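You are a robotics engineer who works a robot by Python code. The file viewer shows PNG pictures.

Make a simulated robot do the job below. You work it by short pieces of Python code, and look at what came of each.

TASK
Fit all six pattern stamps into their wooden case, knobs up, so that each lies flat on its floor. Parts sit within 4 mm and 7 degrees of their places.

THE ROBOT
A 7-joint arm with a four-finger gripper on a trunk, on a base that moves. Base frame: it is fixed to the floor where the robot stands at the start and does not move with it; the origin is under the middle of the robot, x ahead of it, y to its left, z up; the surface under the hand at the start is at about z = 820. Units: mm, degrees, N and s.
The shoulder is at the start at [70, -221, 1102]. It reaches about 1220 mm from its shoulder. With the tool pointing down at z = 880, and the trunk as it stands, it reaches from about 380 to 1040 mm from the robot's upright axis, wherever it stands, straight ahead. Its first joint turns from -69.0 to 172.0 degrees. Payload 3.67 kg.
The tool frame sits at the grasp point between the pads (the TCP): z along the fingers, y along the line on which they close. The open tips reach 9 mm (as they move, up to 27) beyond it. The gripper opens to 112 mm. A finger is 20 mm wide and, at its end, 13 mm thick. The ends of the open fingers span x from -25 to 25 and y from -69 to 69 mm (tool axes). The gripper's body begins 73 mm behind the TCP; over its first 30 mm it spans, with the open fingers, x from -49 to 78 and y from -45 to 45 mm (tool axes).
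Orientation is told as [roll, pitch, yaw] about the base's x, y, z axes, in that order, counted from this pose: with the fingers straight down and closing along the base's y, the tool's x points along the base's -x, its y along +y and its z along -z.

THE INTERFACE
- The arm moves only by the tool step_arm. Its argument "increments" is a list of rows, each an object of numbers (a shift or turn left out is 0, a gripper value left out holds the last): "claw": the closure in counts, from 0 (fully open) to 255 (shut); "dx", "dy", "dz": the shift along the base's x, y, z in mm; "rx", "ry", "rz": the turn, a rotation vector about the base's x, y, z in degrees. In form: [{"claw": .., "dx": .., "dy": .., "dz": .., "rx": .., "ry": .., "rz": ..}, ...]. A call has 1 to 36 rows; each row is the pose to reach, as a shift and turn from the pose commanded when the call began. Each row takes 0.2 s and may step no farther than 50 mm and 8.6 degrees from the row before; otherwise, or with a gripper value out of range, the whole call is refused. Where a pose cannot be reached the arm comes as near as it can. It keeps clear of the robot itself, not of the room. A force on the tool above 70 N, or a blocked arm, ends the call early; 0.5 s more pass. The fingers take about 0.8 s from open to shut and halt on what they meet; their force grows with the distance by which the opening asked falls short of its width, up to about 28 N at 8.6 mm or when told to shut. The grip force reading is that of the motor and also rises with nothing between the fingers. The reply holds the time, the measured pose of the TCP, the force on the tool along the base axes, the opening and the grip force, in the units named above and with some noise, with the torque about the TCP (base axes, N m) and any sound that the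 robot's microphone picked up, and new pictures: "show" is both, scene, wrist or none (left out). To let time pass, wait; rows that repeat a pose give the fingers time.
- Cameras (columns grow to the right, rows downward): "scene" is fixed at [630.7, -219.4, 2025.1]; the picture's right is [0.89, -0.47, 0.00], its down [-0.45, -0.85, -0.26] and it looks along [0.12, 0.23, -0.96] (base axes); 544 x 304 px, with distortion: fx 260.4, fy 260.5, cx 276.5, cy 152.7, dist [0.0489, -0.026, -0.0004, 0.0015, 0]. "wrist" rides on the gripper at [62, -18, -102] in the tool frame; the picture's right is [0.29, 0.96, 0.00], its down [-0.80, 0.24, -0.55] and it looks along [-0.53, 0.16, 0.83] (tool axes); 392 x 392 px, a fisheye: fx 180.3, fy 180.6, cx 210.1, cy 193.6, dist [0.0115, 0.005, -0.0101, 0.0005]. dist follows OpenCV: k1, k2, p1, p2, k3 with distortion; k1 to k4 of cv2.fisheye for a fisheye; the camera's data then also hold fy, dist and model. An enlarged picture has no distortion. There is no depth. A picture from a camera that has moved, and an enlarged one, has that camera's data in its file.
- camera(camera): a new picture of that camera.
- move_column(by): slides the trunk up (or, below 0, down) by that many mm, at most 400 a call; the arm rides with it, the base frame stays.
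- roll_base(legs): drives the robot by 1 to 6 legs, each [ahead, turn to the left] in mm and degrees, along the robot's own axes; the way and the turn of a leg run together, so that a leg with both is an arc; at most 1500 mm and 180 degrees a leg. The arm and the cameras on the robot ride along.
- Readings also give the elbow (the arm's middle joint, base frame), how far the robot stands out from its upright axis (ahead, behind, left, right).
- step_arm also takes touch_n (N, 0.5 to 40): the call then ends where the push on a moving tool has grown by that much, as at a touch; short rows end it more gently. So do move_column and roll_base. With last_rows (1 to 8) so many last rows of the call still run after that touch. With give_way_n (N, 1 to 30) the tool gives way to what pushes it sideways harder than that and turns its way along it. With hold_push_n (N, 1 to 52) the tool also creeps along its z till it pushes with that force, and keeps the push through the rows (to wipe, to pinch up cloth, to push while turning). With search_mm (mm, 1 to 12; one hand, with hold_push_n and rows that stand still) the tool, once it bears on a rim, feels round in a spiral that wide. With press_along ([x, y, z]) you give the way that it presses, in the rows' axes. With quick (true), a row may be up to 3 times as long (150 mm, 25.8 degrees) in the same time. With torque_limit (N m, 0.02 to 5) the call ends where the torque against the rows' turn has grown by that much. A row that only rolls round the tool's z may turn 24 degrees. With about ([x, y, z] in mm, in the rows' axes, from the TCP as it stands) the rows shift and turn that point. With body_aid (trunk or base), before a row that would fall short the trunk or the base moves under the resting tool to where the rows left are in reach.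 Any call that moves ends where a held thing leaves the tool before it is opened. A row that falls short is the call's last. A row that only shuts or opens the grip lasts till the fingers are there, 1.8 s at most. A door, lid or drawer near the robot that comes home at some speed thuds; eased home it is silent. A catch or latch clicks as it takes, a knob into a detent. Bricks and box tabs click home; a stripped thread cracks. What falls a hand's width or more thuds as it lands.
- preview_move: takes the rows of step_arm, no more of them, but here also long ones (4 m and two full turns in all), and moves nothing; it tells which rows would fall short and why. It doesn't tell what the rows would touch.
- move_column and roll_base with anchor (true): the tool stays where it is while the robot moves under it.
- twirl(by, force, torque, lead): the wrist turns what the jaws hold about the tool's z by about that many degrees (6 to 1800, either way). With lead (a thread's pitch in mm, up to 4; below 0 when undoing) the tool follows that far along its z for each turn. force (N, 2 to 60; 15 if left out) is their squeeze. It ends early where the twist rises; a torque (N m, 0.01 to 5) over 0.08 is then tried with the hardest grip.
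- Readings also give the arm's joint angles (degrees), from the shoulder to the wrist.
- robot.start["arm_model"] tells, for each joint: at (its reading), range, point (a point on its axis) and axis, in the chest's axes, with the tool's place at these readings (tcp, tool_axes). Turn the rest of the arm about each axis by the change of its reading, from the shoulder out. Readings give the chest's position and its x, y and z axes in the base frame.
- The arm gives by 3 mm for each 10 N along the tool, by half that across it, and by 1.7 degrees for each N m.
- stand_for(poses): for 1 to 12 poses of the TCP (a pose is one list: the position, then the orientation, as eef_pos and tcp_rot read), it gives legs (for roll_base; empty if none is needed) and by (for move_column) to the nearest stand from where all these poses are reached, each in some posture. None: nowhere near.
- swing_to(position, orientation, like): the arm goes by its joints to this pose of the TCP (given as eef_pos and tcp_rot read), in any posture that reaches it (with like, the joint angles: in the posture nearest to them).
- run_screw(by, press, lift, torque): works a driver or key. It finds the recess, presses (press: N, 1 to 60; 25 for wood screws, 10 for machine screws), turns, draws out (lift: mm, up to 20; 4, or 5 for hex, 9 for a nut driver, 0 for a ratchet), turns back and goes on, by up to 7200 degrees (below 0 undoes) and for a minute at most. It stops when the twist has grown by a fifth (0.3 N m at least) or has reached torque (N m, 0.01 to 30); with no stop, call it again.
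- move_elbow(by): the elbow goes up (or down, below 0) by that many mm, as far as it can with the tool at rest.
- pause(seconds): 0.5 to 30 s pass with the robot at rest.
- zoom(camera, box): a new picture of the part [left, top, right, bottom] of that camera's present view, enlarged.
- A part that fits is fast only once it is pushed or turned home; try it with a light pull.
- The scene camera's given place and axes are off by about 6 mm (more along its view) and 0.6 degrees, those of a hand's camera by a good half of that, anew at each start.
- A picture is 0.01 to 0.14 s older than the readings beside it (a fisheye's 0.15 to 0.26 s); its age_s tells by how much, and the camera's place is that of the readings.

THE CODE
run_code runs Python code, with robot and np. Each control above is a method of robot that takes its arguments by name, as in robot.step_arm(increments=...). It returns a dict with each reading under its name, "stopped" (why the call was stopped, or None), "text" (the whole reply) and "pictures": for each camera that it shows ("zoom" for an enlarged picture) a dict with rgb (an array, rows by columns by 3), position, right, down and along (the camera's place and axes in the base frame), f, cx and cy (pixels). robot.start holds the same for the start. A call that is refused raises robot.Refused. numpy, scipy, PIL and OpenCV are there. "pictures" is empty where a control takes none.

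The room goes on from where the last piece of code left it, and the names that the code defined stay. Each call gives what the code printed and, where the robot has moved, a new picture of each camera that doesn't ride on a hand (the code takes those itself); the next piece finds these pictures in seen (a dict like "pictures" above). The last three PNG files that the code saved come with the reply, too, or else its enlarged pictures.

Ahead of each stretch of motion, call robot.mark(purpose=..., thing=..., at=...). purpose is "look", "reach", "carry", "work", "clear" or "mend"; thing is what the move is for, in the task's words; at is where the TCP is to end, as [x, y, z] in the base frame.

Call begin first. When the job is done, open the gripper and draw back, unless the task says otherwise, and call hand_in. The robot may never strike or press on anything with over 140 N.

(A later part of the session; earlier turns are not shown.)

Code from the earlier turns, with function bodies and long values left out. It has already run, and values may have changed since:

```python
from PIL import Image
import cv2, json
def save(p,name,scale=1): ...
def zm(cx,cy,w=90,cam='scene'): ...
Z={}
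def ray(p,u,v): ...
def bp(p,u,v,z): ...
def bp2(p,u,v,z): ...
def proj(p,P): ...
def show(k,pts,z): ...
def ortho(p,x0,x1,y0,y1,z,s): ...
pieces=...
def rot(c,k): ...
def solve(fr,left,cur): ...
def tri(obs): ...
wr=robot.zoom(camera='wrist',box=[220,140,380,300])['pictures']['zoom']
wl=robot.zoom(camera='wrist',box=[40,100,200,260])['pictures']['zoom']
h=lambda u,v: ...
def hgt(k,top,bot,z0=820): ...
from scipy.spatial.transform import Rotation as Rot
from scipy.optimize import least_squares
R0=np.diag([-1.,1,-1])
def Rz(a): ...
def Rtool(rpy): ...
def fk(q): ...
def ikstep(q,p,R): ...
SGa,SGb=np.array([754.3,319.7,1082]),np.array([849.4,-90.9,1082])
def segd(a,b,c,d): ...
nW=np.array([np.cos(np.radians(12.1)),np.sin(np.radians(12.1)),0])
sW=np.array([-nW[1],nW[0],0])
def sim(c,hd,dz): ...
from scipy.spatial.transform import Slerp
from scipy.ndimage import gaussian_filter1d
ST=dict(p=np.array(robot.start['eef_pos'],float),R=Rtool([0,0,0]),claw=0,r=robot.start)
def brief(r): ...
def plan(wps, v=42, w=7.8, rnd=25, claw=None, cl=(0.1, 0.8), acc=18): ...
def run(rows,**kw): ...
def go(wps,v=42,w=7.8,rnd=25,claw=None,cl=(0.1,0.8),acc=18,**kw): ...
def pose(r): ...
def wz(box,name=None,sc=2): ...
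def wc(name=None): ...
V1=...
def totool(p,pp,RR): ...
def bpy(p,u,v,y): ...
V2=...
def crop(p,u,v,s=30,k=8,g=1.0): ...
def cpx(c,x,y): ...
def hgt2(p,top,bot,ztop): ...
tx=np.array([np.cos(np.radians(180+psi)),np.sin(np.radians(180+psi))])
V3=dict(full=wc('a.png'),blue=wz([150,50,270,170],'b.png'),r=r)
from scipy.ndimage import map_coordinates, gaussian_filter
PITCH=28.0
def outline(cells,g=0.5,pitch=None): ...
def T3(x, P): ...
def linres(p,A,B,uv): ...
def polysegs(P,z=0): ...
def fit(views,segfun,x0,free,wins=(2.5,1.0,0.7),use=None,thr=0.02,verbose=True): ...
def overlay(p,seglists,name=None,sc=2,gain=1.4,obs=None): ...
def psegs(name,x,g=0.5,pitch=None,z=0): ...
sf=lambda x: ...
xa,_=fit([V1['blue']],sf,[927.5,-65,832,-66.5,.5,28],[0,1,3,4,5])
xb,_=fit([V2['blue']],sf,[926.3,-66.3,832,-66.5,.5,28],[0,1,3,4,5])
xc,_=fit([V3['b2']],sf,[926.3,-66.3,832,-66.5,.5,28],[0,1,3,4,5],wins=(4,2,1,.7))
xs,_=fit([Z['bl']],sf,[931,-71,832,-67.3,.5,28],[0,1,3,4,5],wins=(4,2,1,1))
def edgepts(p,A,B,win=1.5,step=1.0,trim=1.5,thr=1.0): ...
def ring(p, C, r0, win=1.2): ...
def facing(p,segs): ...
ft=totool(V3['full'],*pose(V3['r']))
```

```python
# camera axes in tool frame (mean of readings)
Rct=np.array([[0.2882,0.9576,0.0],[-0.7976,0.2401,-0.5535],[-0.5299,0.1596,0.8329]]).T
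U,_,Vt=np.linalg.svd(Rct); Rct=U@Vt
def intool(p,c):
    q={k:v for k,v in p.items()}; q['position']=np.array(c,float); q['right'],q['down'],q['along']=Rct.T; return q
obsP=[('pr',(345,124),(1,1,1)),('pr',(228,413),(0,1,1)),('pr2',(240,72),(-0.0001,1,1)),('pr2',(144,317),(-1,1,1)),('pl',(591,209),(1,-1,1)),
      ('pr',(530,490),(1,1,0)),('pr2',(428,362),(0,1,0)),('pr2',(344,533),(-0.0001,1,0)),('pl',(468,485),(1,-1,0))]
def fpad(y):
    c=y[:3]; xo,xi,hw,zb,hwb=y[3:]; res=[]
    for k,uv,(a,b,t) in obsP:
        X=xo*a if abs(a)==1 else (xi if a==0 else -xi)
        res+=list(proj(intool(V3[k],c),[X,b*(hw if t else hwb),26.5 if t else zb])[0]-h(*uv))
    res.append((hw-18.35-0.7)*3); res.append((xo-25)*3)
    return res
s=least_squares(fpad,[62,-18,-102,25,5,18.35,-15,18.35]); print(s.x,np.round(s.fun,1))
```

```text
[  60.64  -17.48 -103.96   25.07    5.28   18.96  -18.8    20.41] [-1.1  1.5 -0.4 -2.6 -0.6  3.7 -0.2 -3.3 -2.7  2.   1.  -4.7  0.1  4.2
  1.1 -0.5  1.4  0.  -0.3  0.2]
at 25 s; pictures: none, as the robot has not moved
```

```python
CT=np.array([60.6,-17.5,-104.0])
def camtool(p):
    Rc=np.c_[p['right'],p['down'],p['along']]; R=Rc@Rct.T; U,_,Vt=np.linalg.svd(R); R=U@Vt
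    return p['position']-R@CT,R
def rpy(R): return Rot.from_matrix(R@R0.T).as_euler('xyz',degrees=True)
ICON=dict(blue=[(2,0),(1,0),(0,1),(0,2)],pink=[(-1,0),(1,0),(1,-1)],yellow=[(-1,0),(1,0),(0,1)],green=[(-1,0),(1,0)],purple=[(1,0),(0,1)],orange=[(0,0),(1,0),(0,1),(1,1)])
RR=dict(blue=8.76)
def ringpts(p,C,r0,win):
    if '_mn' not in p: p['_mn']=gaussian_filter(p['rgb'].astype(float).min(2),0.6)
    a=p['_mn']; H,W=a.shape; pts=[]; o=np.linspace(-win,win,81)
    for t in np.radians(np.arange(0,360,4)):
        e=np.array([np.cos(t),np.sin(t),0]); P=C+(r0+o)[:,None]*e; uv=proj(p,P)
        if uv.min()<1 or uv[:,0].max()>W-2 or uv[:,1].max()>H-2: continue
        v=gaussian_filter1d(map_coordinates(a,[uv[:,1],uv[:,0]],order=1),0.2/(o[1]-o[0])); i=np.argmax(v)
        if 1<i<79 and v[i]-max(v[:i].min(),v[i:].min())>8: pts.append(uv[i])
    return np.array(pts).reshape(-1,2)
def rays(p,uv): return ((uv[:,:1]-p['cx'])*p['right']+(uv[:,1:2]-p['cy'])*p['down'])/p['f']+p['along']
def ringfit(views,name,x0,free=(0,1,2,3),cells=None,r0=None,wins=(2.2,1.2,0.9),freer=False,verbose=True):
    x=np.r_[x0,np.zeros(6-len(x0))].astype(float); free=list(free); r0=r0 or RR.get(name,9.6); cells=cells or ICON[name]
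    for win in wins:
        obs=[(p,c,ringpts(p,T3(x,[c[0]*28,c[1]*28,0]),r0,win)) for p in views for c in cells]; obs=[o for o in obs if len(o[2])>=12]
        def f(y,split=False):
            xx=x.copy(); xx[free]=y[:len(free)]; rr=y[-1] if freer else r0; n=T3(xx,[0,0,1])-xx[:3]; out=[]
            for p,c,uv in obs:
                C=T3(xx,[c[0]*28,c[1]*28,0]); d=rays(p,uv); P=p['position']+d*(((C-p['position'])@n)/(d@n))[:,None]
                out.append(np.linalg.norm(P-C,axis=1)-rr)
            return out if split else np.concatenate(out)
        s=least_squares(f,np.r_[x[free],[r0] if freer else []],loss='cauchy',f_scale=0.08); x[free]=s.x[:len(free)]
        if freer: r0=s.x[-1]
    if verbose: print(name,x,'r %.2f'%r0,[(c,len(uv),round(float(np.median(abs(e))),3)) for (p,c,uv),e in zip(obs,f(s.x,True))])
    return x
xB=ringfit([V3['b2']],'blue',[927.5,-63.8,834,-66.7],cells=[(2,0),(1,0)])
ringfit([V2['blue']],'blue',[926.8,-65.8,832,-66.7],free=range(6)); ringfit([V1['blue']],'blue',[928,-64.8,832,-66.7],free=range(6))
pt,Rt=camtool(V3['b2']); print('tool by camera',pt,rpy(Rt))
goal=np.r_[xB[:2]+15*tx,xB[2]+30]; d=goal-pt; print(goal,d)
robot.mark(purpose='reach',thing='blue pattern stamp',at=[float(v) for v in ST['p']+d])
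r=go([(ST['p']+d*[1,1,.5],(0,0,113)),(ST['p']+d,(0,0,113))],v=25,rnd=8,acc=12)
V4=dict(full=wc('a.png'),b=wz([150,85,270,205],'b.png'),r=r)
print(camtool(V4['b'])[0]); x4=ringfit([V4['b']],'blue',xB,cells=[(2,0),(1,0)])
pt,Rt=camtool(V4['b']); print('knob base in tool',Rt.T@(x4[:3]-pt))
```

```text
blue [928.03 -64.37 834.97 -66.8    0.     0.  ] r 8.76 [((2, 0), 90, 0.012), ((1, 0), 90, 0.011)]
blue [926.86 -65.66 832.46 -66.77  -0.23   0.04] r 8.76 [((2, 0), 90, 0.007), ((1, 0), 90, 0.01), ((0, 1), 90, 0.011), ((0, 2), 90, 0.012)]
blue [928.53 -64.62 834.16 -66.74  -0.29  -0.11] r 8.76 [((2, 0), 90, 0.009), ((1, 0), 90, 0.009), ((0, 1), 90, 0.011), ((0, 2), 90, 0.011)]
tool by camera [936.31 -81.19 914.57] [ -0.01  -0.07 113.08]
[933.89 -78.18 864.97] [ -2.41   3.01 -49.6 ]
t 25.8 pos [932.6, -77.2, 866.2] rot [-0.1, -0.1, 113.2] F [0.3, -0.2, 0.3] T [0.01, -0.01, 0.0] w 36.7 g 0.1 | stop None
   q [125.8, 41.3, -17.7, 105.0, -32.3, -13.2, -92.2] elb [796.0, -107.3, 1549.1] cmd [930.75 -77.6  865.4 ]
[933.01 -77.46 864.33]
blue [927.27 -64.52 832.01 -66.79   0.     0.  ] r 8.76 [((2, 0), 90, 0.004), ((1, 0), 90, 0.012)]
knob base in tool [-14.15   0.17  32.32]
at 26 s; pictures: scene, a.png, b.png
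```

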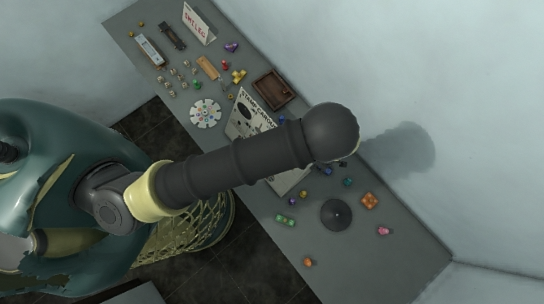

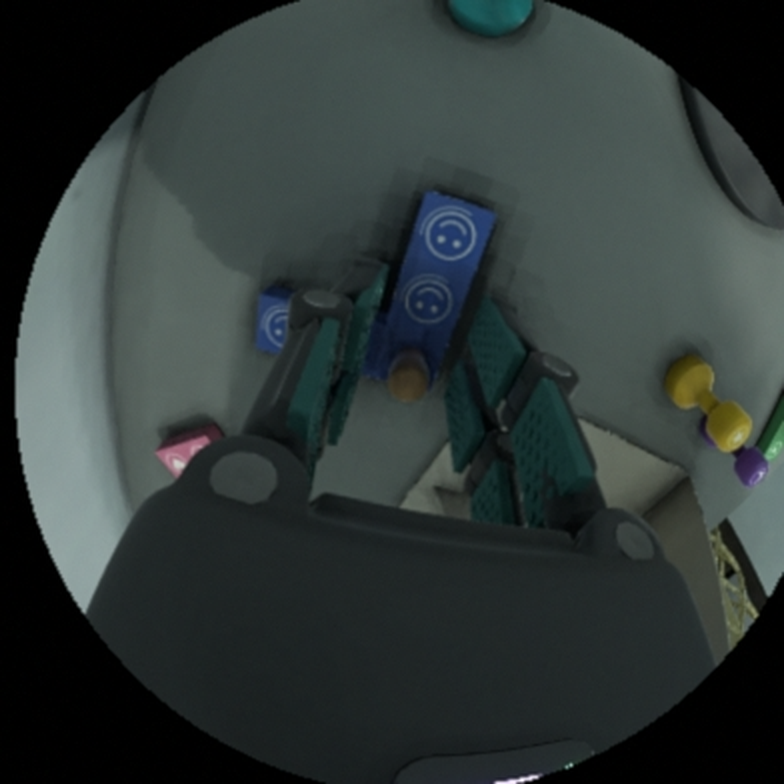

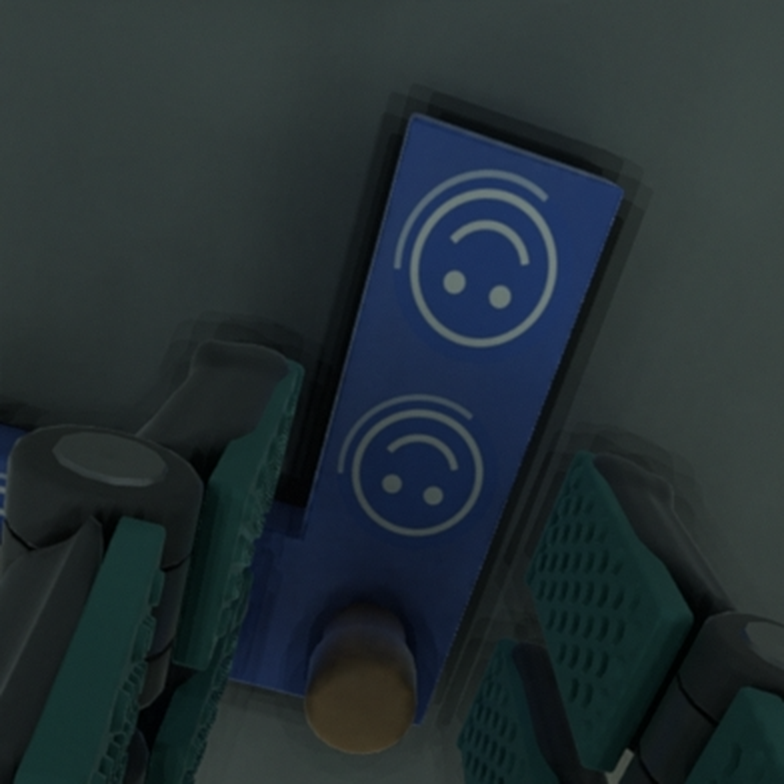

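```python
r=run([dict(claw=205),dict(claw=255)])
V5=dict(full=wc('a.png'),b=wz([150,85,270,205],'b.png'),r=r)
pt,Rt=camtool(V5['b']); print(pt,rpy(Rt)); x5=ringfit([V5['b']],'blue',x4,cells=[(2,0),(1,0)])
print('knob base in tool',Rt.T@(x5[:3]-pt)); x5=ringfit([V5['b']],'blue',x5,cells=[(2,0),(1,0)],free=range(6))
```

```text
t 26.8 pos [931.5, -76.8, 865.4] rot [-0.1, -0.2, 113.2] F [-0.6, -0.5, -0.3] T [0.0, -0.04, -0.03] w 15.8 g 26.9 | stop None
   q [125.9, 41.4, -17.6, 105.1, -32.3, -13.3, -92.2] elb [794.0, -108.6, 1549.3] cmd [930.75 -77.6  865.4 ]
[933.86 -76.74 865.11] [  0.03  -0.1  113.03]
blue [928.56 -63.65 834.56 -66.81   0.     0.  ] r 8.76 [((2, 0), 90, 0.011), ((1, 0), 43, 0.015)]
knob base in tool [-14.06  -0.25  30.57]
blue [928.54 -63.67 834.49 -66.77  -0.25   0.12] r 8.76 [((2, 0), 90, 0.007), ((1, 0), 43, 0.018)]
at 27 s; pictures: scene, a.png, b.png
```

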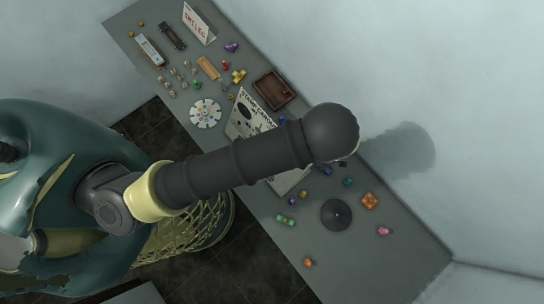

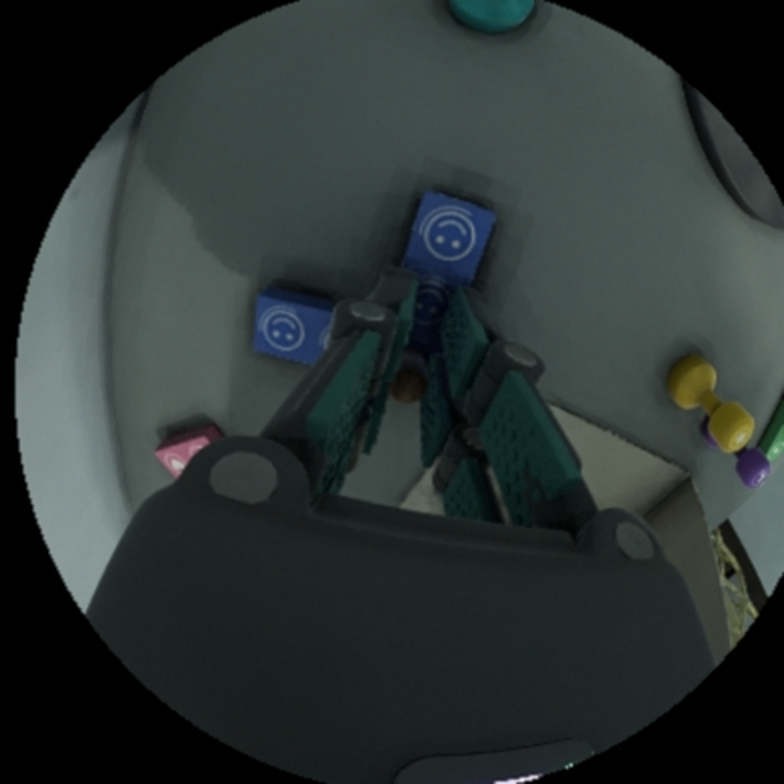

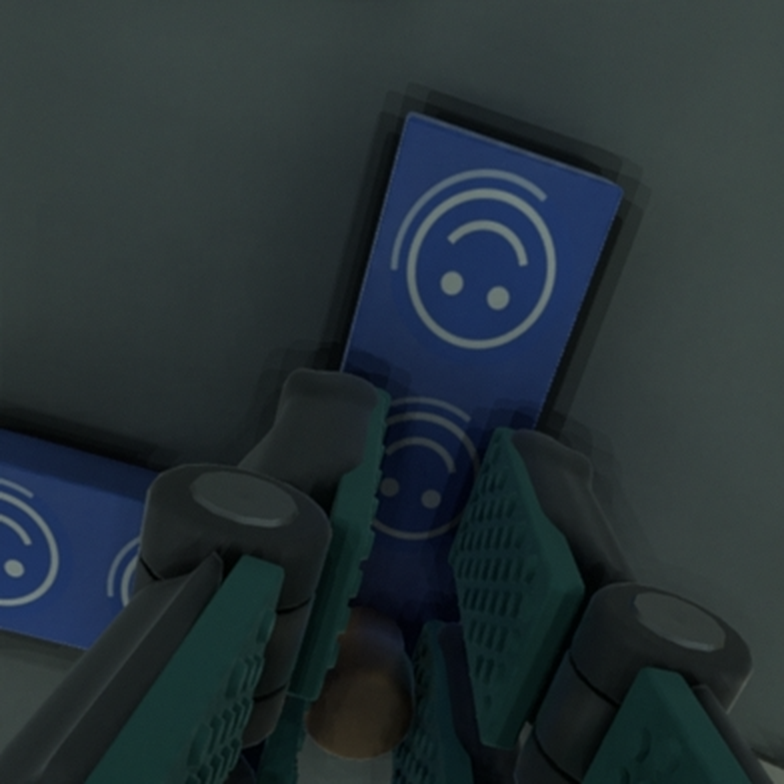

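```python
def plan(wps,v=42,w=7.8,rnd=25,claw=None,cl=(0.1,0.8),acc=18,tail=1):
    P=[ST['p']]+[np.array(p,float) for p,_ in wps]
    Rs=Rot.from_matrix([ST['R']]+[Rtool(o) for _,o in wps])
    seg=[max(np.linalg.norm(P[i+1]-P[i])/v,np.degrees((Rs[i+1]*Rs[i].inv()).magnitude())/w,1e-3) for i in range(len(P)-1)]
    T=np.r_[0,np.cumsum(seg)]; n=4000; t=np.linspace(0,T[-1],n)
    X=np.array([np.interp(t,T,np.array(P)[:,k]) for k in range(3)]).T
    RV=(Slerp(T,Rs)(np.clip(t,0,T[-1]))*Rs[0].inv()).as_rotvec()
    if len(wps)>1 and rnd>0:
        sg=rnd/v/T[-1]*n; pad=min(n-2,int(4*sg)+1)
        sm=lambda A:gaussian_filter1d(np.vstack([2*A[0]-A[pad:0:-1],A,2*A[-1]-A[-2:-pad-2:-1]]),sg,axis=0)[pad:-pad]
        X=sm(X);RV=sm(RV)
    ta=min(v/acc,np.sqrt(T[-1]*v/acc)); td=ta+tail; N=max(1,int(np.ceil(T[-1]+ta/2+td*(2/3 if tail else .5))),int(np.ceil(ta+td)))
    tt=np.linspace(0,N,N*50+1); vel=np.minimum(np.clip(tt/ta,0,1),np.clip((N-tt)/td,0,1)**(2 if tail else 1))
    s=np.r_[0,np.cumsum((vel[1:]+vel[:-1])/2)]; s=s/s[-1]*(n-1)
    rows=[]
    for k in range(1,N+1):
        i=int(round(s[k*50])); d=X[i]-P[0]; rv=np.degrees(RV[i])
        row=dict(dx=d[0],dy=d[1],dz=d[2],rx=rv[0],ry=rv[1],rz=rv[2])
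        if claw is not None:
            f=np.clip((k/N-cl[0])/(cl[1]-cl[0]),0,1); row['claw']=int(round(ST['claw']+f*(claw-ST['claw'])))
        rows.append({a:(round(float(b),3) if a!='claw' else b) for a,b in row.items()})
    return rows
def go(wps,v=42,w=7.8,rnd=25,claw=None,cl=(0.1,0.8),acc=18,tail=1,**kw):
    return run(plan(wps,v,w,rnd,claw,cl,acc,tail),**kw)
def showrows(rows):
    for x in rows:
        p=ST['p']+[x['dx'],x['dy'],x['dz']]; print(p.round(0),'d %.0f s %.0f yaw %.0f'%(p@nW,p@sW,rpy(ST['R'])[2]+x['rz']),x.get('claw',''))
def mark(purpose,thing,at): robot.mark(purpose=purpose,thing=thing,at=[round(float(v),1) for v in at])
mark('carry','blue pattern stamp',[932,446,873])
p0=ST['p']
rows=plan([((p0[0]+3,p0[1],925),(0,0,113)),((968,40,965),(0,0,85)),((945,230,965),(0,0,35)),((925,385,950),(0,0,10)),((923,428,920),(0,0,9.6))],rnd=20)
showrows(rows); print(robot.preview_move(increments=rows)['text'])
r=run(rows)
el=np.array(r['elbow']); print('forearm axis to sign top',segd(el,pose(r)[0]+[0,0,221],SGa,SGb))
V6=dict(full=wc('a.png'),b=wz([110,80,290,260],'b.png'),r=r)
```

```text
[931. -78. 874.] d 894 s -271 yaw 113 
[933. -77. 900.] d 896 s -271 yaw 113 
[938. -63. 928.] d 904 s -258 yaw 110 
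[947. -32. 940.] d 919 s -230 yaw 102 
[956.  -0. 951.] d 935 s -201 yaw 95 
[965.  32. 961.] d 950 s -171 yaw 87 
[965.  62. 965.] d 957 s -141 yaw 79 
[962.  92. 965.] d 960 s -112 yaw 71 
[958. 121. 965.] d 962 s -83 yaw 64 
[955. 150. 965.] d 965 s -53 yaw 56 
[951. 179. 965.] d 968 s -24 yaw 48 
[948. 209. 965.] d 970 s 6 yaw 41 
[943. 242. 964.] d 973 s 39 yaw 33 
[938. 282. 960.] d 977 s 79 yaw 27 
[933. 323. 956.] d 980 s 120 yaw 20 
[928. 364. 951.] d 983 s 161 yaw 14 
[924. 400. 938.] d 988 s 197 yaw 10 
[923. 420. 926.] d 991 s 217 yaw 10 
[923. 427. 921.] d 992 s 224 yaw 10 
[923. 428. 920.] d 992 s 225 yaw 10 
every row is in reach
t 28.7 pos [963.5, 28.6, 962.9] rot [0.1, 0.2, 86.4] F [1.2, -1.1, 0.4] T [0.07, -0.05, 0.01] w 0.0 g 22.9 | stop stopped in row 8: the held thing left the tool; the commanded pose is now the measured one
   q [130.9, 28.1, -16.2, 106.0, -15.6, -20.1, -70.2] elb [770.7, -5.9, 1624.1] cmd [963.5  28.6 962.9]
forearm axis to sign top 171.64241395602295
at 29 s; pictures: scene, a.png, b.png
```

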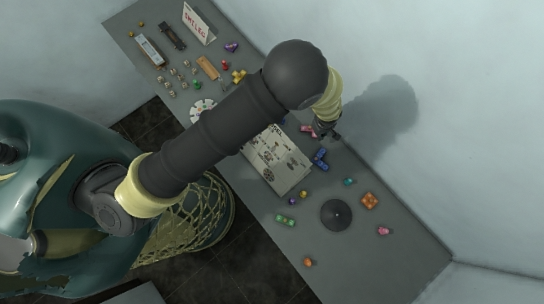

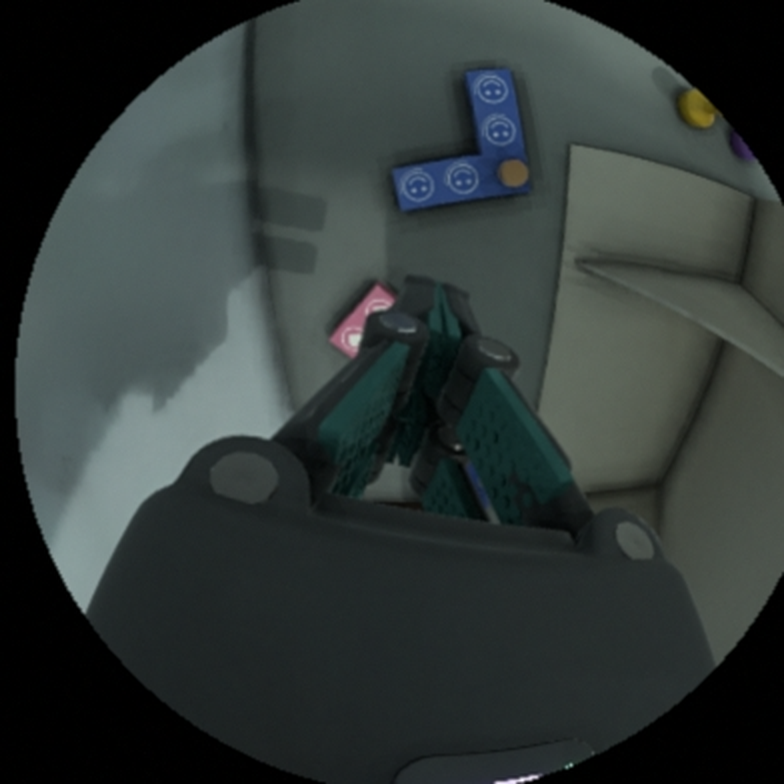

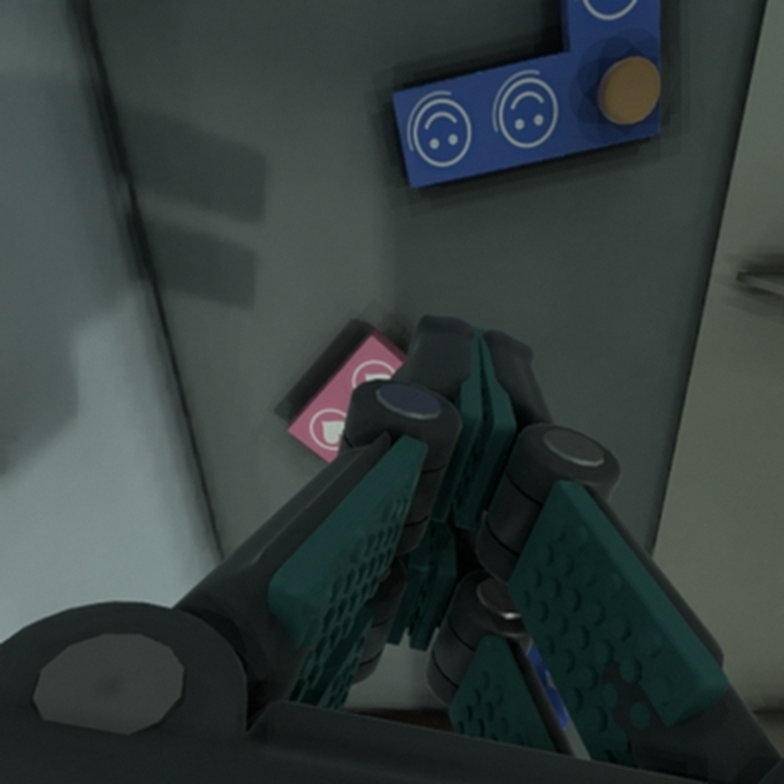

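```python
print(r['text'])
V6['blue']=wz([185,25,275,115],'a.png')
pb=bp2(V6['full'],513,172,853); print(pb)
c1=bp2(V6['full'],499,129,834);c2=bp2(V6['full'],492,89,834); th=np.degrees(np.arctan2(*(c2-c1)[1::-1])); print(c1,c2,th)
xB=ringfit([V6['blue']],'blue',[*(2*c1-c2)[:2],834,th],wins=(3,2,1.2,.9)); ringfit([V6['blue']],'blue',xB,free=range(6))
V6['tips']=wz([185,130,255,200]); overlay(V6['tips'],[],'b.png',gain=2.5)
t=[crop(V4['b'],182,340,40,6,2.5),crop(V5['b'],182,340,40,6,2.5)]; t2=[crop(V2['green'],180,240,40,6,1.8),crop(Z['y6'],237,55,40,6,1.8)]
Image.fromarray(np.vstack([np.hstack(t),np.hstack(t2)])).save('c.png')
```

```text
t: 28.7
eef_pos: [963.5, 28.6, 962.9]
tcp_rot: [0.1, 0.2, 86.4]
contact_force: [1.2, -1.1, 0.4]
ft_torque: [0.07, -0.05, 0.01]
width: 0.0
grasp_force: 22.9
joint angles: [130.9, 28.1, -16.2, 106.0, -15.6, -20.1, -70.2]
elbow: [770.7, -5.9, 1624.1]
joints allow a turn about the tool's z of: [310.0, -140.0]
trunk travel left (down, up): [-801.0, 39.0]
robot x, y, heading: [146.6, 151.4, 33.3]
stands out: [682.0, 280.0, 300.0, 635.0]
chest position: [146.3, 144.3, 1353.9]
chest axes: [[0.8363, 0.5483, 0.0019], [-0.5483, 0.8363, 0.0053], [0.0013, -0.0054, 1.0]]
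stopped in row 8: the held thing left the tool; the commanded pose is now the measured one
[928.79 -48.76 853.  ]
[939.97 -74.3  834.  ] [950.47 -98.71 834.  ] -66.71338896133508
blue [926.96 -48.22 831.81 -65.88   0.     0.  ] r 8.76 [((2, 0), 90, 0.036), ((1, 0), 90, 0.026), ((0, 1), 90, 0.027), ((0, 2), 90, 0.027)]
blue [926.99 -48.21 832.45 -65.92   0.8    0.33] r 8.76 [((2, 0), 90, 0.006), ((1, 0), 90, 0.009), ((0, 1), 90, 0.012), ((0, 2), 90, 0.01)]
at 29 s; pictures: a.png, b.png, c.png
```

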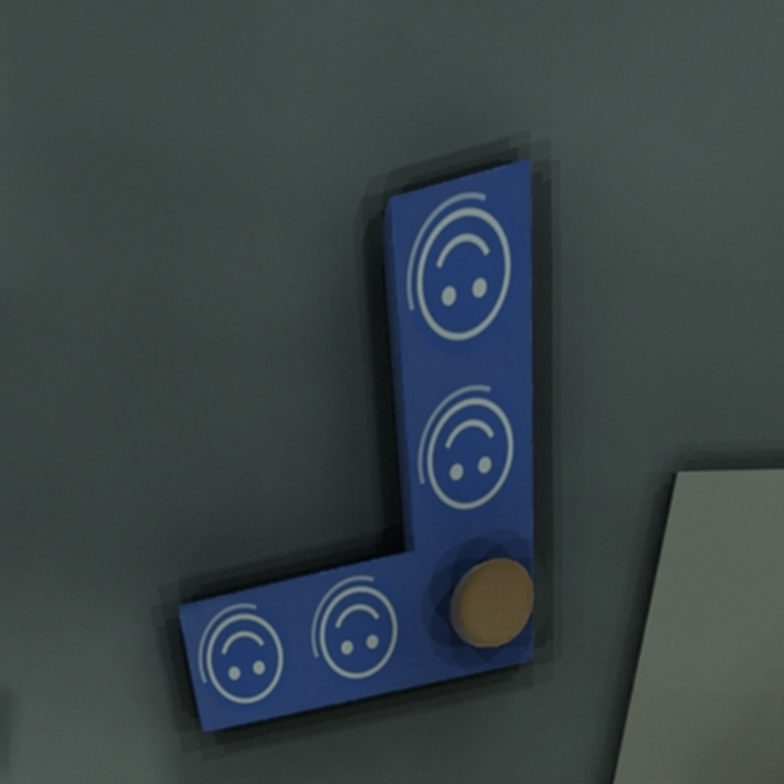

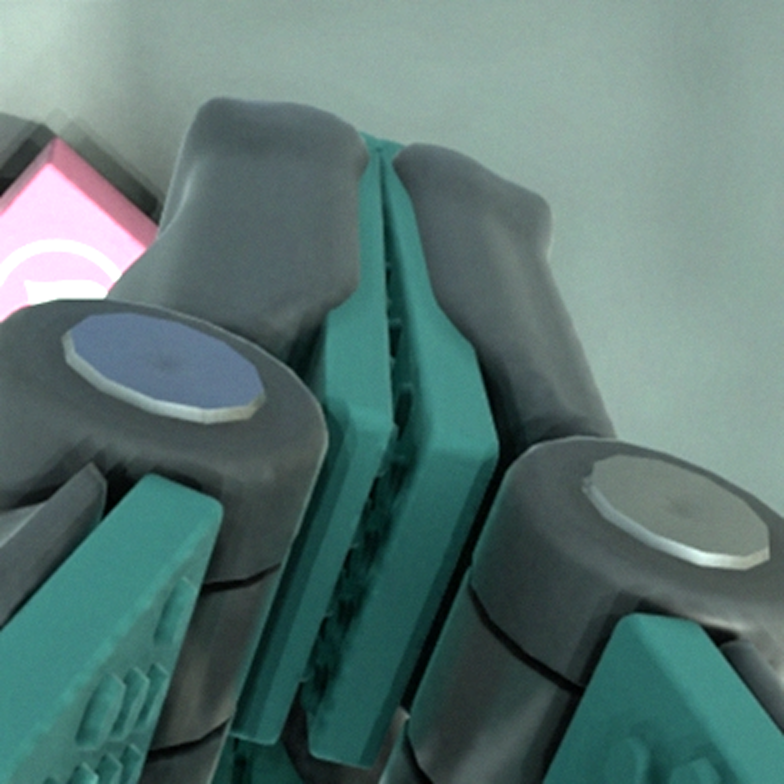

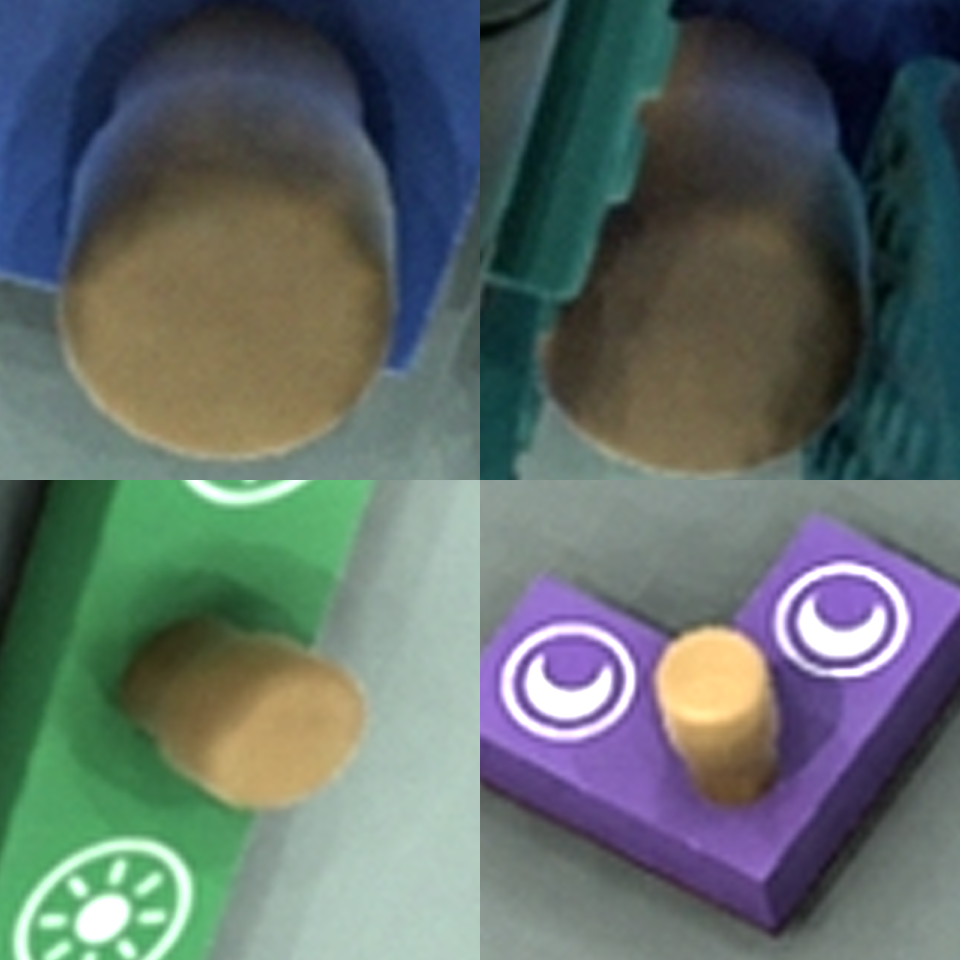

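```python
Z['bl2']=zm(322,165); save(Z['bl2'],'a.png',2)
xs0=ringfit([Z['bl']],'blue',[931.1,-69.7,832,-67],free=(0,1,3))
for dy in (0,6,12,16):
    try: ringfit([Z['bl2']],'blue',[931.1,-69.7+dy,832,-67],free=(0,1,3),wins=(3,2,1.2,.9))
    except Exception as e: print(dy,e)
def slopes(p,u,v):
    d=ray(intool(p,CT),*h(u,v)); return d[:2]/d[2]
print('36.7',slopes(V3['pr'],345,124),slopes(V3['pl'],591,209))
print('15.8',slopes(V5['b'],499,428),slopes(V5['b'],390,393), 'inner',slopes(V5['b'],448,557),'far',slopes(V5['b'],424,622))
print('0',slopes(V6['tips'],384,138))
print('112',slopes(wr,207,183),slopes(wl,586,262))
p=intool(V5['b'],CT)
def circ(c,rad,n=36): 
    P=[np.array(c)+rad*np.array([np.cos(t),np.sin(t),0]) for t in np.linspace(0,2*np.pi,n+1)]; return list(zip(P[:-1],P[1:]))
kb=np.array([-14.06,-.25,30.57])
pad=lambda x0,x1,y:[(np.array(a,float),np.array(b,float)) for a,b in [((x0,y,26.5),(x1,y,26.5)),((x0,y,26.5),(x0,y,-18)),((x1,y,26.5),(x1,y,-18))]]
p2=intool(V4['b'],CT); kb4=np.array([-14.15,.17,32.32])
a=overlay(p,[circ(kb,7,24),circ(kb-[0,0,8],8,24),circ(kb-[0,0,18],8,24),pad(5,25,8.2)+pad(-25,-5,8.2)],sc=3,gain=2.2)[700:,300:900]
b=overlay(p2,[circ(kb4,7,24),circ(kb4-[0,0,8],8,24),circ(kb4-[0,0,18],8,24)],sc=3,gain=2.2)[700:,300:900]
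Image.fromarray(np.hstack([a,b])).save('b.png')
```

```text
blue [931.34 -69.65 832.   -66.91   0.     0.  ] r 8.76 [((2, 0), 89, 0.106), ((1, 0), 90, 0.064), ((0, 1), 90, 0.07), ((0, 2), 90, 0.091)]
0 need at least one array to concatenate
blue [927.3  -67.02 832.   -56.18   0.     0.  ] r 8.76 [((1, 0), 12, 0.093)]
12 need at least one array to concatenate
16 need at least one array to concatenate
36.7 [-0.27  0.28] [-0.27 -0.01]
15.8 [-0.27  0.19] [-0.27  0.08] inner [-0.42  0.19] far [-0.51  0.19]
0 [-0.27  0.14]
112 [-0.31  0.66] [-0.31 -0.35]
at 29 s; pictures: a.png, b.png
```

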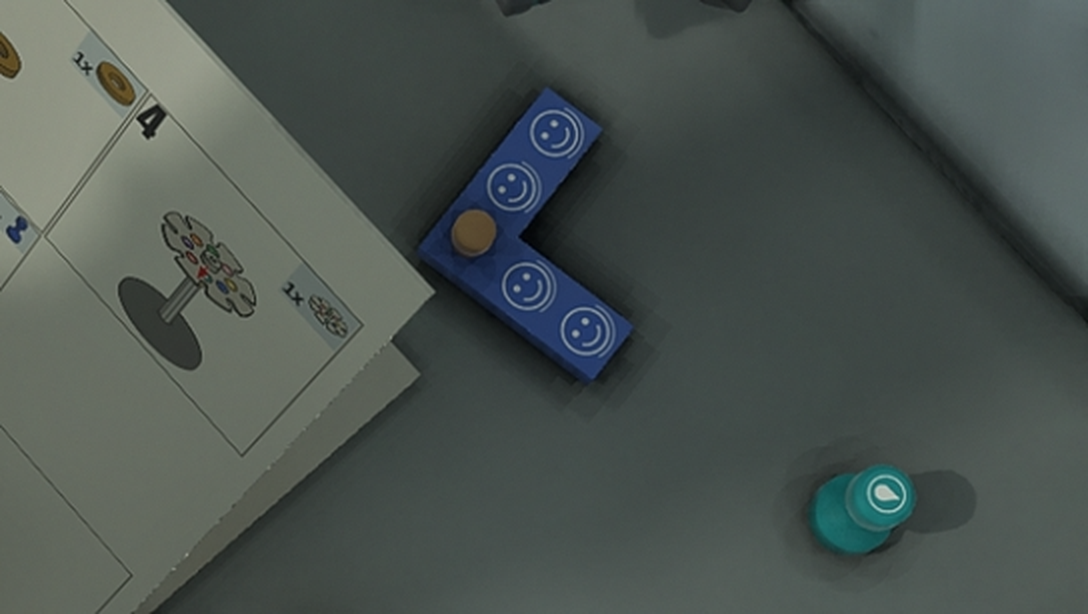

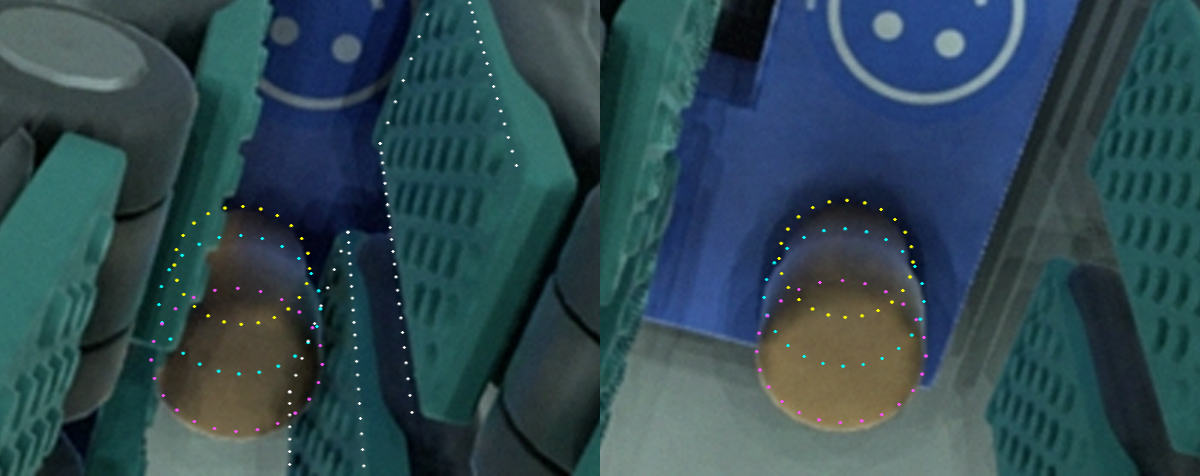

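```python
c1=bp2(Z['bl2'],528,286,832);c2=bp2(Z['bl2'],588,330,832)
xs1=ringfit([Z['bl2']],'blue',[*(2*c1-c2)[:2],832,-67],free=(0,1,3))
kn=xs1[:2]+[-3.0,5.6]; psi=xs1[3]+180
def txd(psi): return np.array([np.cos(np.radians(180+psi)),np.sin(np.radians(180+psi))])
tgt=kn+14*txd(psi); print(kn,tgt,psi)
mark('mend','blue pattern stamp',[*tgt,863])
r=go([((tgt[0]+3,tgt[1]+8,935),(0,0,psi-2)),((tgt[0]-1.5,tgt[1]-.5,895),(0,0,psi))],claw=175,cl=(0,.6),rnd=15)
V7=dict(full=wc('a.png'),b=wz([140,85,260,205],'b.png'),r=r)
pt,Rt=camtool(V7['b']); print(pt,rpy(Rt)); x7=ringfit([V7['b']],'blue',[*kn,834.6,xs1[3]],cells=[(2,0),(1,0)],wins=(3,2,1.2,.9))
print('knob base in tool',Rt.T@(x7[:3]-pt))
```

```text
blue [928.48 -47.46 832.   -66.8    0.     0.  ] r 8.76 [((2, 0), 90, 0.077), ((1, 0), 90, 0.072), ((0, 1), 90, 0.078), ((0, 2), 90, 0.089)]
[925.48 -41.86] [931.   -54.73] 113.19651741221071
t 30.8 pos [927.9, -51.8, 896.6] rot [0.0, -0.1, 113.4] F [-0.4, -0.1, 0.9] T [0.07, 0.04, -0.03] w 35.3 g 0.0 | stop None
   q [128.6, 38.5, -17.9, 107.6, -32.3, -14.0, -90.1] elb [783.8, -87.5, 1576.4] cmd [929.5  -55.23 895.  ]
[930.16 -50.53 893.59] [ -0.07  -0.11 113.57]
blue [926.09 -42.59 831.76 -66.67   0.     0.  ] r 8.76 [((2, 0), 90, 0.011), ((1, 0), 90, 0.008)]
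knob base in tool [-8.79  0.62 61.85]
at 31 s; pictures: scene, a.png, b.png
```

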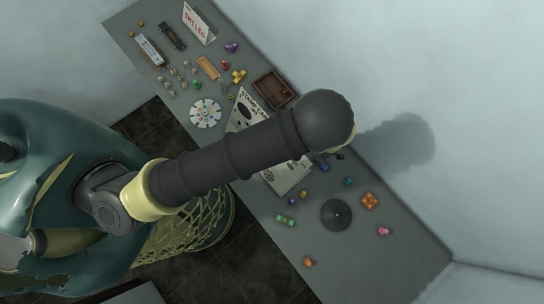

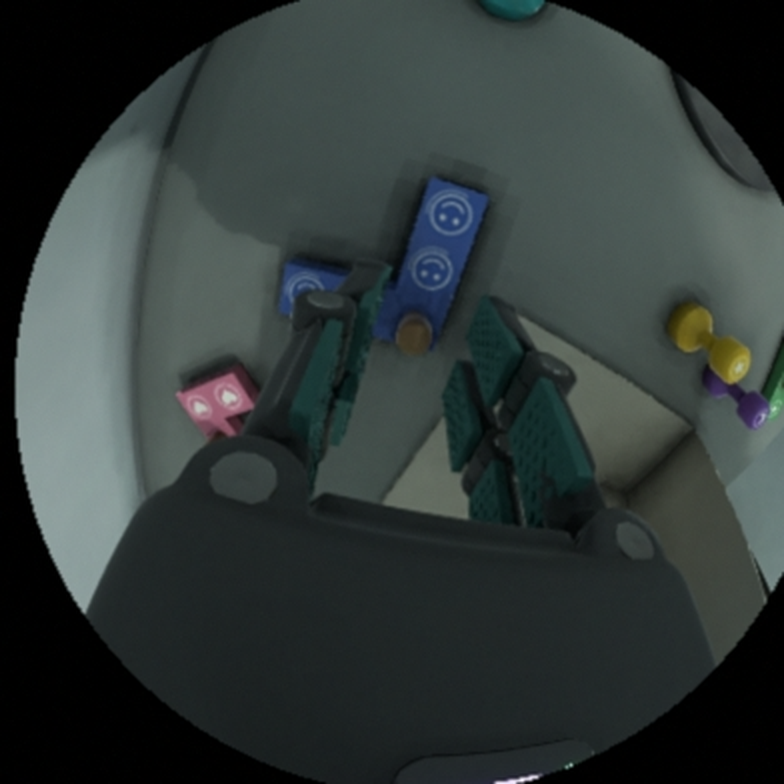

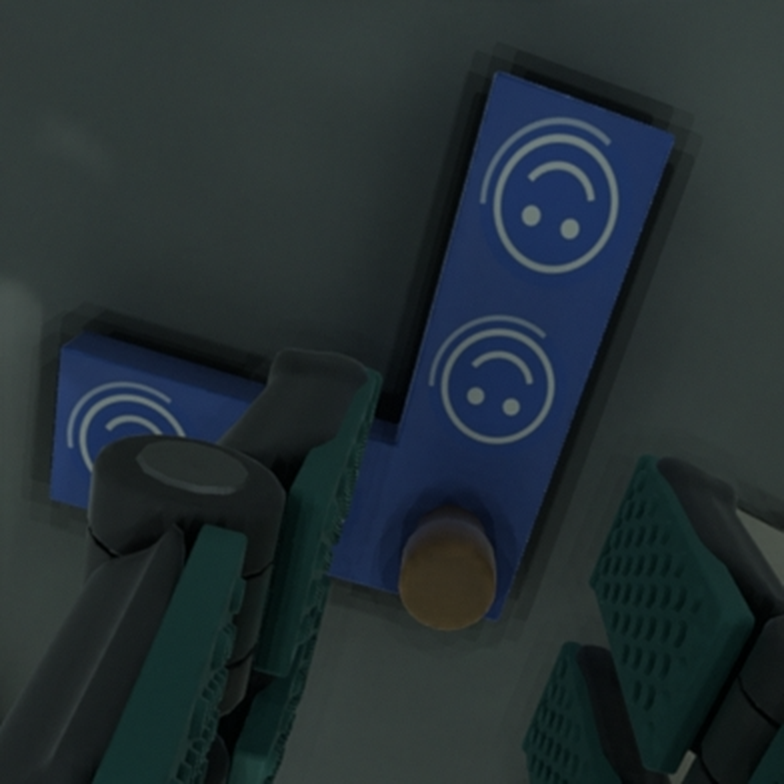

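```python
def intoolpos(p,x):
    pt,Rt=camtool(p); return Rt.T@(np.array(x[:3])-pt),Rt
k,Rt=intoolpos(V7['b'],x7); d=Rt@(k-[-13.5,0,29.0]); print(d)
o=rpy(ST['R']); o=(0,0,psi)
r=go([(ST['p']+d*[1,1,.6],o),(ST['p']+d,o)],v=20,rnd=6,acc=10)
b=wz([140,85,260,205]); x=ringfit([b],'blue',[*x7[:2],camtool(b)[0][2]-29,x7[3]],cells=[(2,0),(1,0)],wins=(3,2,1.2,.9)); print('knob in tool',intoolpos(b,x)[0])
```

```text
[  1.32  -4.5  -32.86]
t 31.9 pos [929.7, -55.6, 860.9] rot [-0.1, 0.0, 113.4] F [0.5, 0.3, 2.1] T [0.06, 0.0, 0.01] w 35.3 g 0.0 | stop None
   q [124.3, 39.6, -16.0, 105.3, -32.7, -12.4, -90.0] elb [801.5, -88.2, 1546.6] cmd [930.82 -59.72 862.14]
blue [925.69 -41.68 833.31 -66.74   0.     0.  ] r 8.76 [((2, 0), 90, 0.019), ((1, 0), 90, 0.018)]
knob in tool [-14.86   0.95  27.77]
at 32 s; pictures: scene, 075_zoom.png
```

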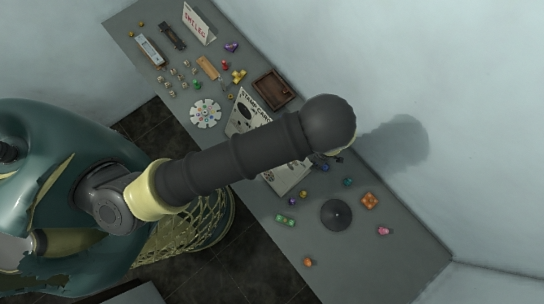

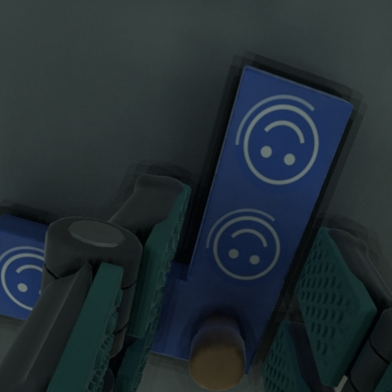

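```python
sh=Rt@[0,0.8,0]
base=dict(dx=float(sh[0]),dy=float(sh[1]))
r=run([dict(claw=200,dz=0.8,**base),dict(claw=255,dz=0.8,**base)])
mark('carry','blue pattern stamp',[932,446,871])
r=go([(ST['p']+[1,0,35],o)],v=14,acc=7)
V8=dict(full=wc('a.png'),b=wz([125,85,255,215],'b.png'),r=r)
pt,Rt=camtool(V8['b'])
x8=ringfit([V8['b']],'blue',[*(pt+Rt@[-14.9,0,28.6]),x7[3]],cells=[(2,0),(0,2)],wins=(3,2,1.2,.9)); x8=ringfit([V8['b']],'blue',x8,cells=[(2,0),(1,0),(0,2)],free=range(6)); print('knob in tool',intoolpos(V8['b'],x8)[0])
```

```text
t 32.6 pos [928.0, -57.9, 863.1] rot [-0.1, -0.1, 113.4] F [0.0, 0.0, 0.7] T [-0.01, 0.02, 0.03] w 15.7 g 27.8 | stop None
   q [124.4, 39.7, -16.2, 105.4, -32.7, -12.4, -90.1] elb [797.3, -94.4, 1547.1] cmd [930.09 -60.04 862.94]
t 33.9 pos [929.2, -56.6, 898.0] rot [-0.1, -0.1, 113.4] F [-0.5, 0.7, 0.5] T [-0.03, 0.04, 0.02] w 15.7 g 28.4 | stop None
   q [129.2, 39.1, -18.3, 107.5, -32.9, -14.3, -90.2] elb [782.4, -95.9, 1575.0] cmd [931.09 -60.04 897.94]
blue [924.67 -41.28 870.16 -66.87   0.     0.  ] r 8.76 [((2, 0), 90, 0.008), ((0, 2), 90, 0.018)]
blue [924.66 -41.28 869.83 -66.87  -0.18  -0.46] r 8.76 [((2, 0), 90, 0.005), ((1, 0), 39, 0.017), ((0, 2), 90, 0.008)]
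knob in tool [-15.77  -0.29  27.  ]
at 34 s; pictures: scene, a.png, b.png
```

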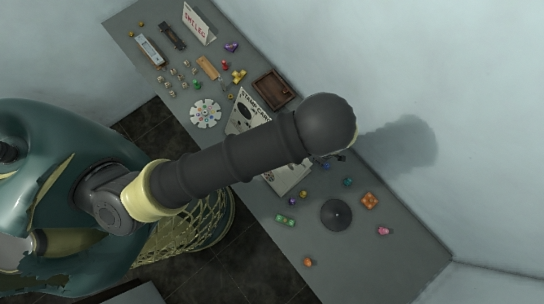

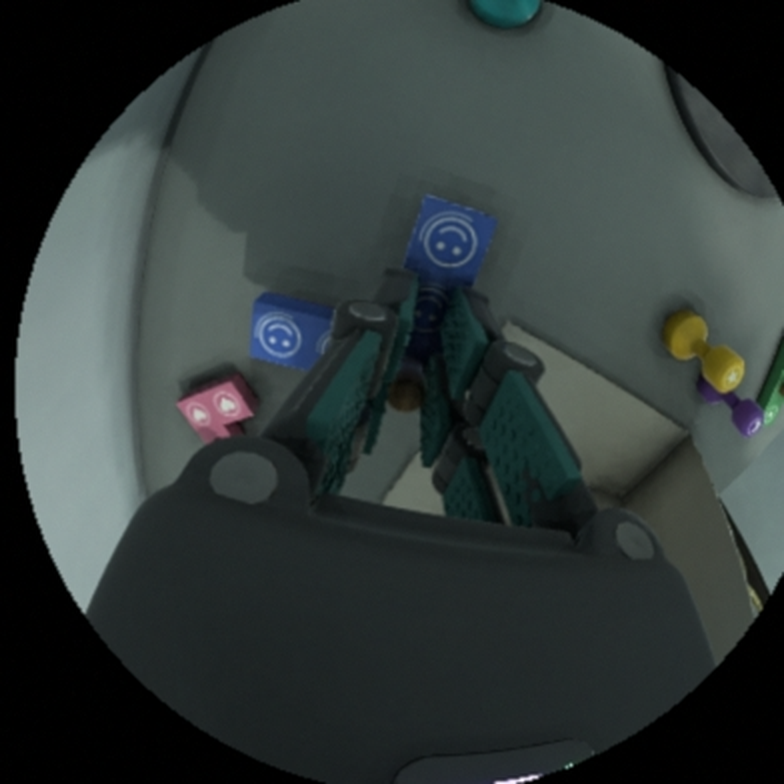

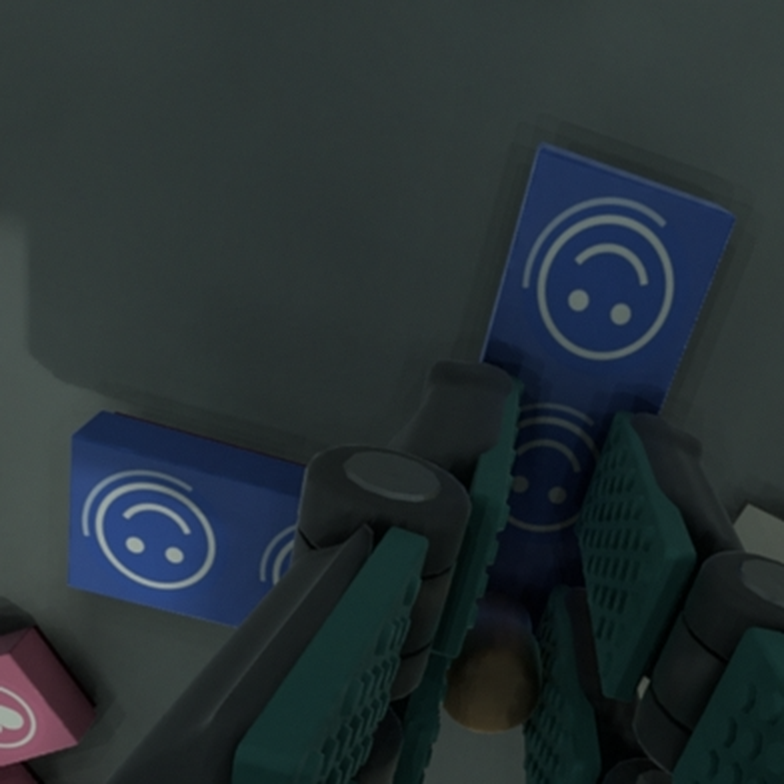

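```python
rows=plan([((945,-25,945),(0,0,106)),((968,50,955),(0,0,84)),((945,230,955),(0,0,35)),((927,385,945),(0,0,11)),((924,430,912),(0,0,9.8))],v=38,w=7,rnd=20,acc=11)
print(len(rows))
r=run(rows)
el=np.array(r['elbow']); print('forearm axis to sign top',segd(el,pose(r)[0]+[0,0,221],SGa,SGb))
V9=dict(full=wc('a.png'),b=wz([100,80,280,260],'b.png'),r=r)
```

```text
23
t 39.1 pos [922.6, 435.6, 912.6] rot [0.1, 0.1, 10.4] F [-0.4, 0.9, -0.3] T [0.02, 0.03, -0.02] w 15.7 g 27.8 | stop None
   q [114.7, -12.6, -10.7, 88.2, 30.8, -30.5, 2.7] elb [662.7, 353.4, 1531.4] cmd [924. 430. 912.]
forearm axis to sign top 199.5412497538962
at 39 s; pictures: scene, a.png, b.png
```

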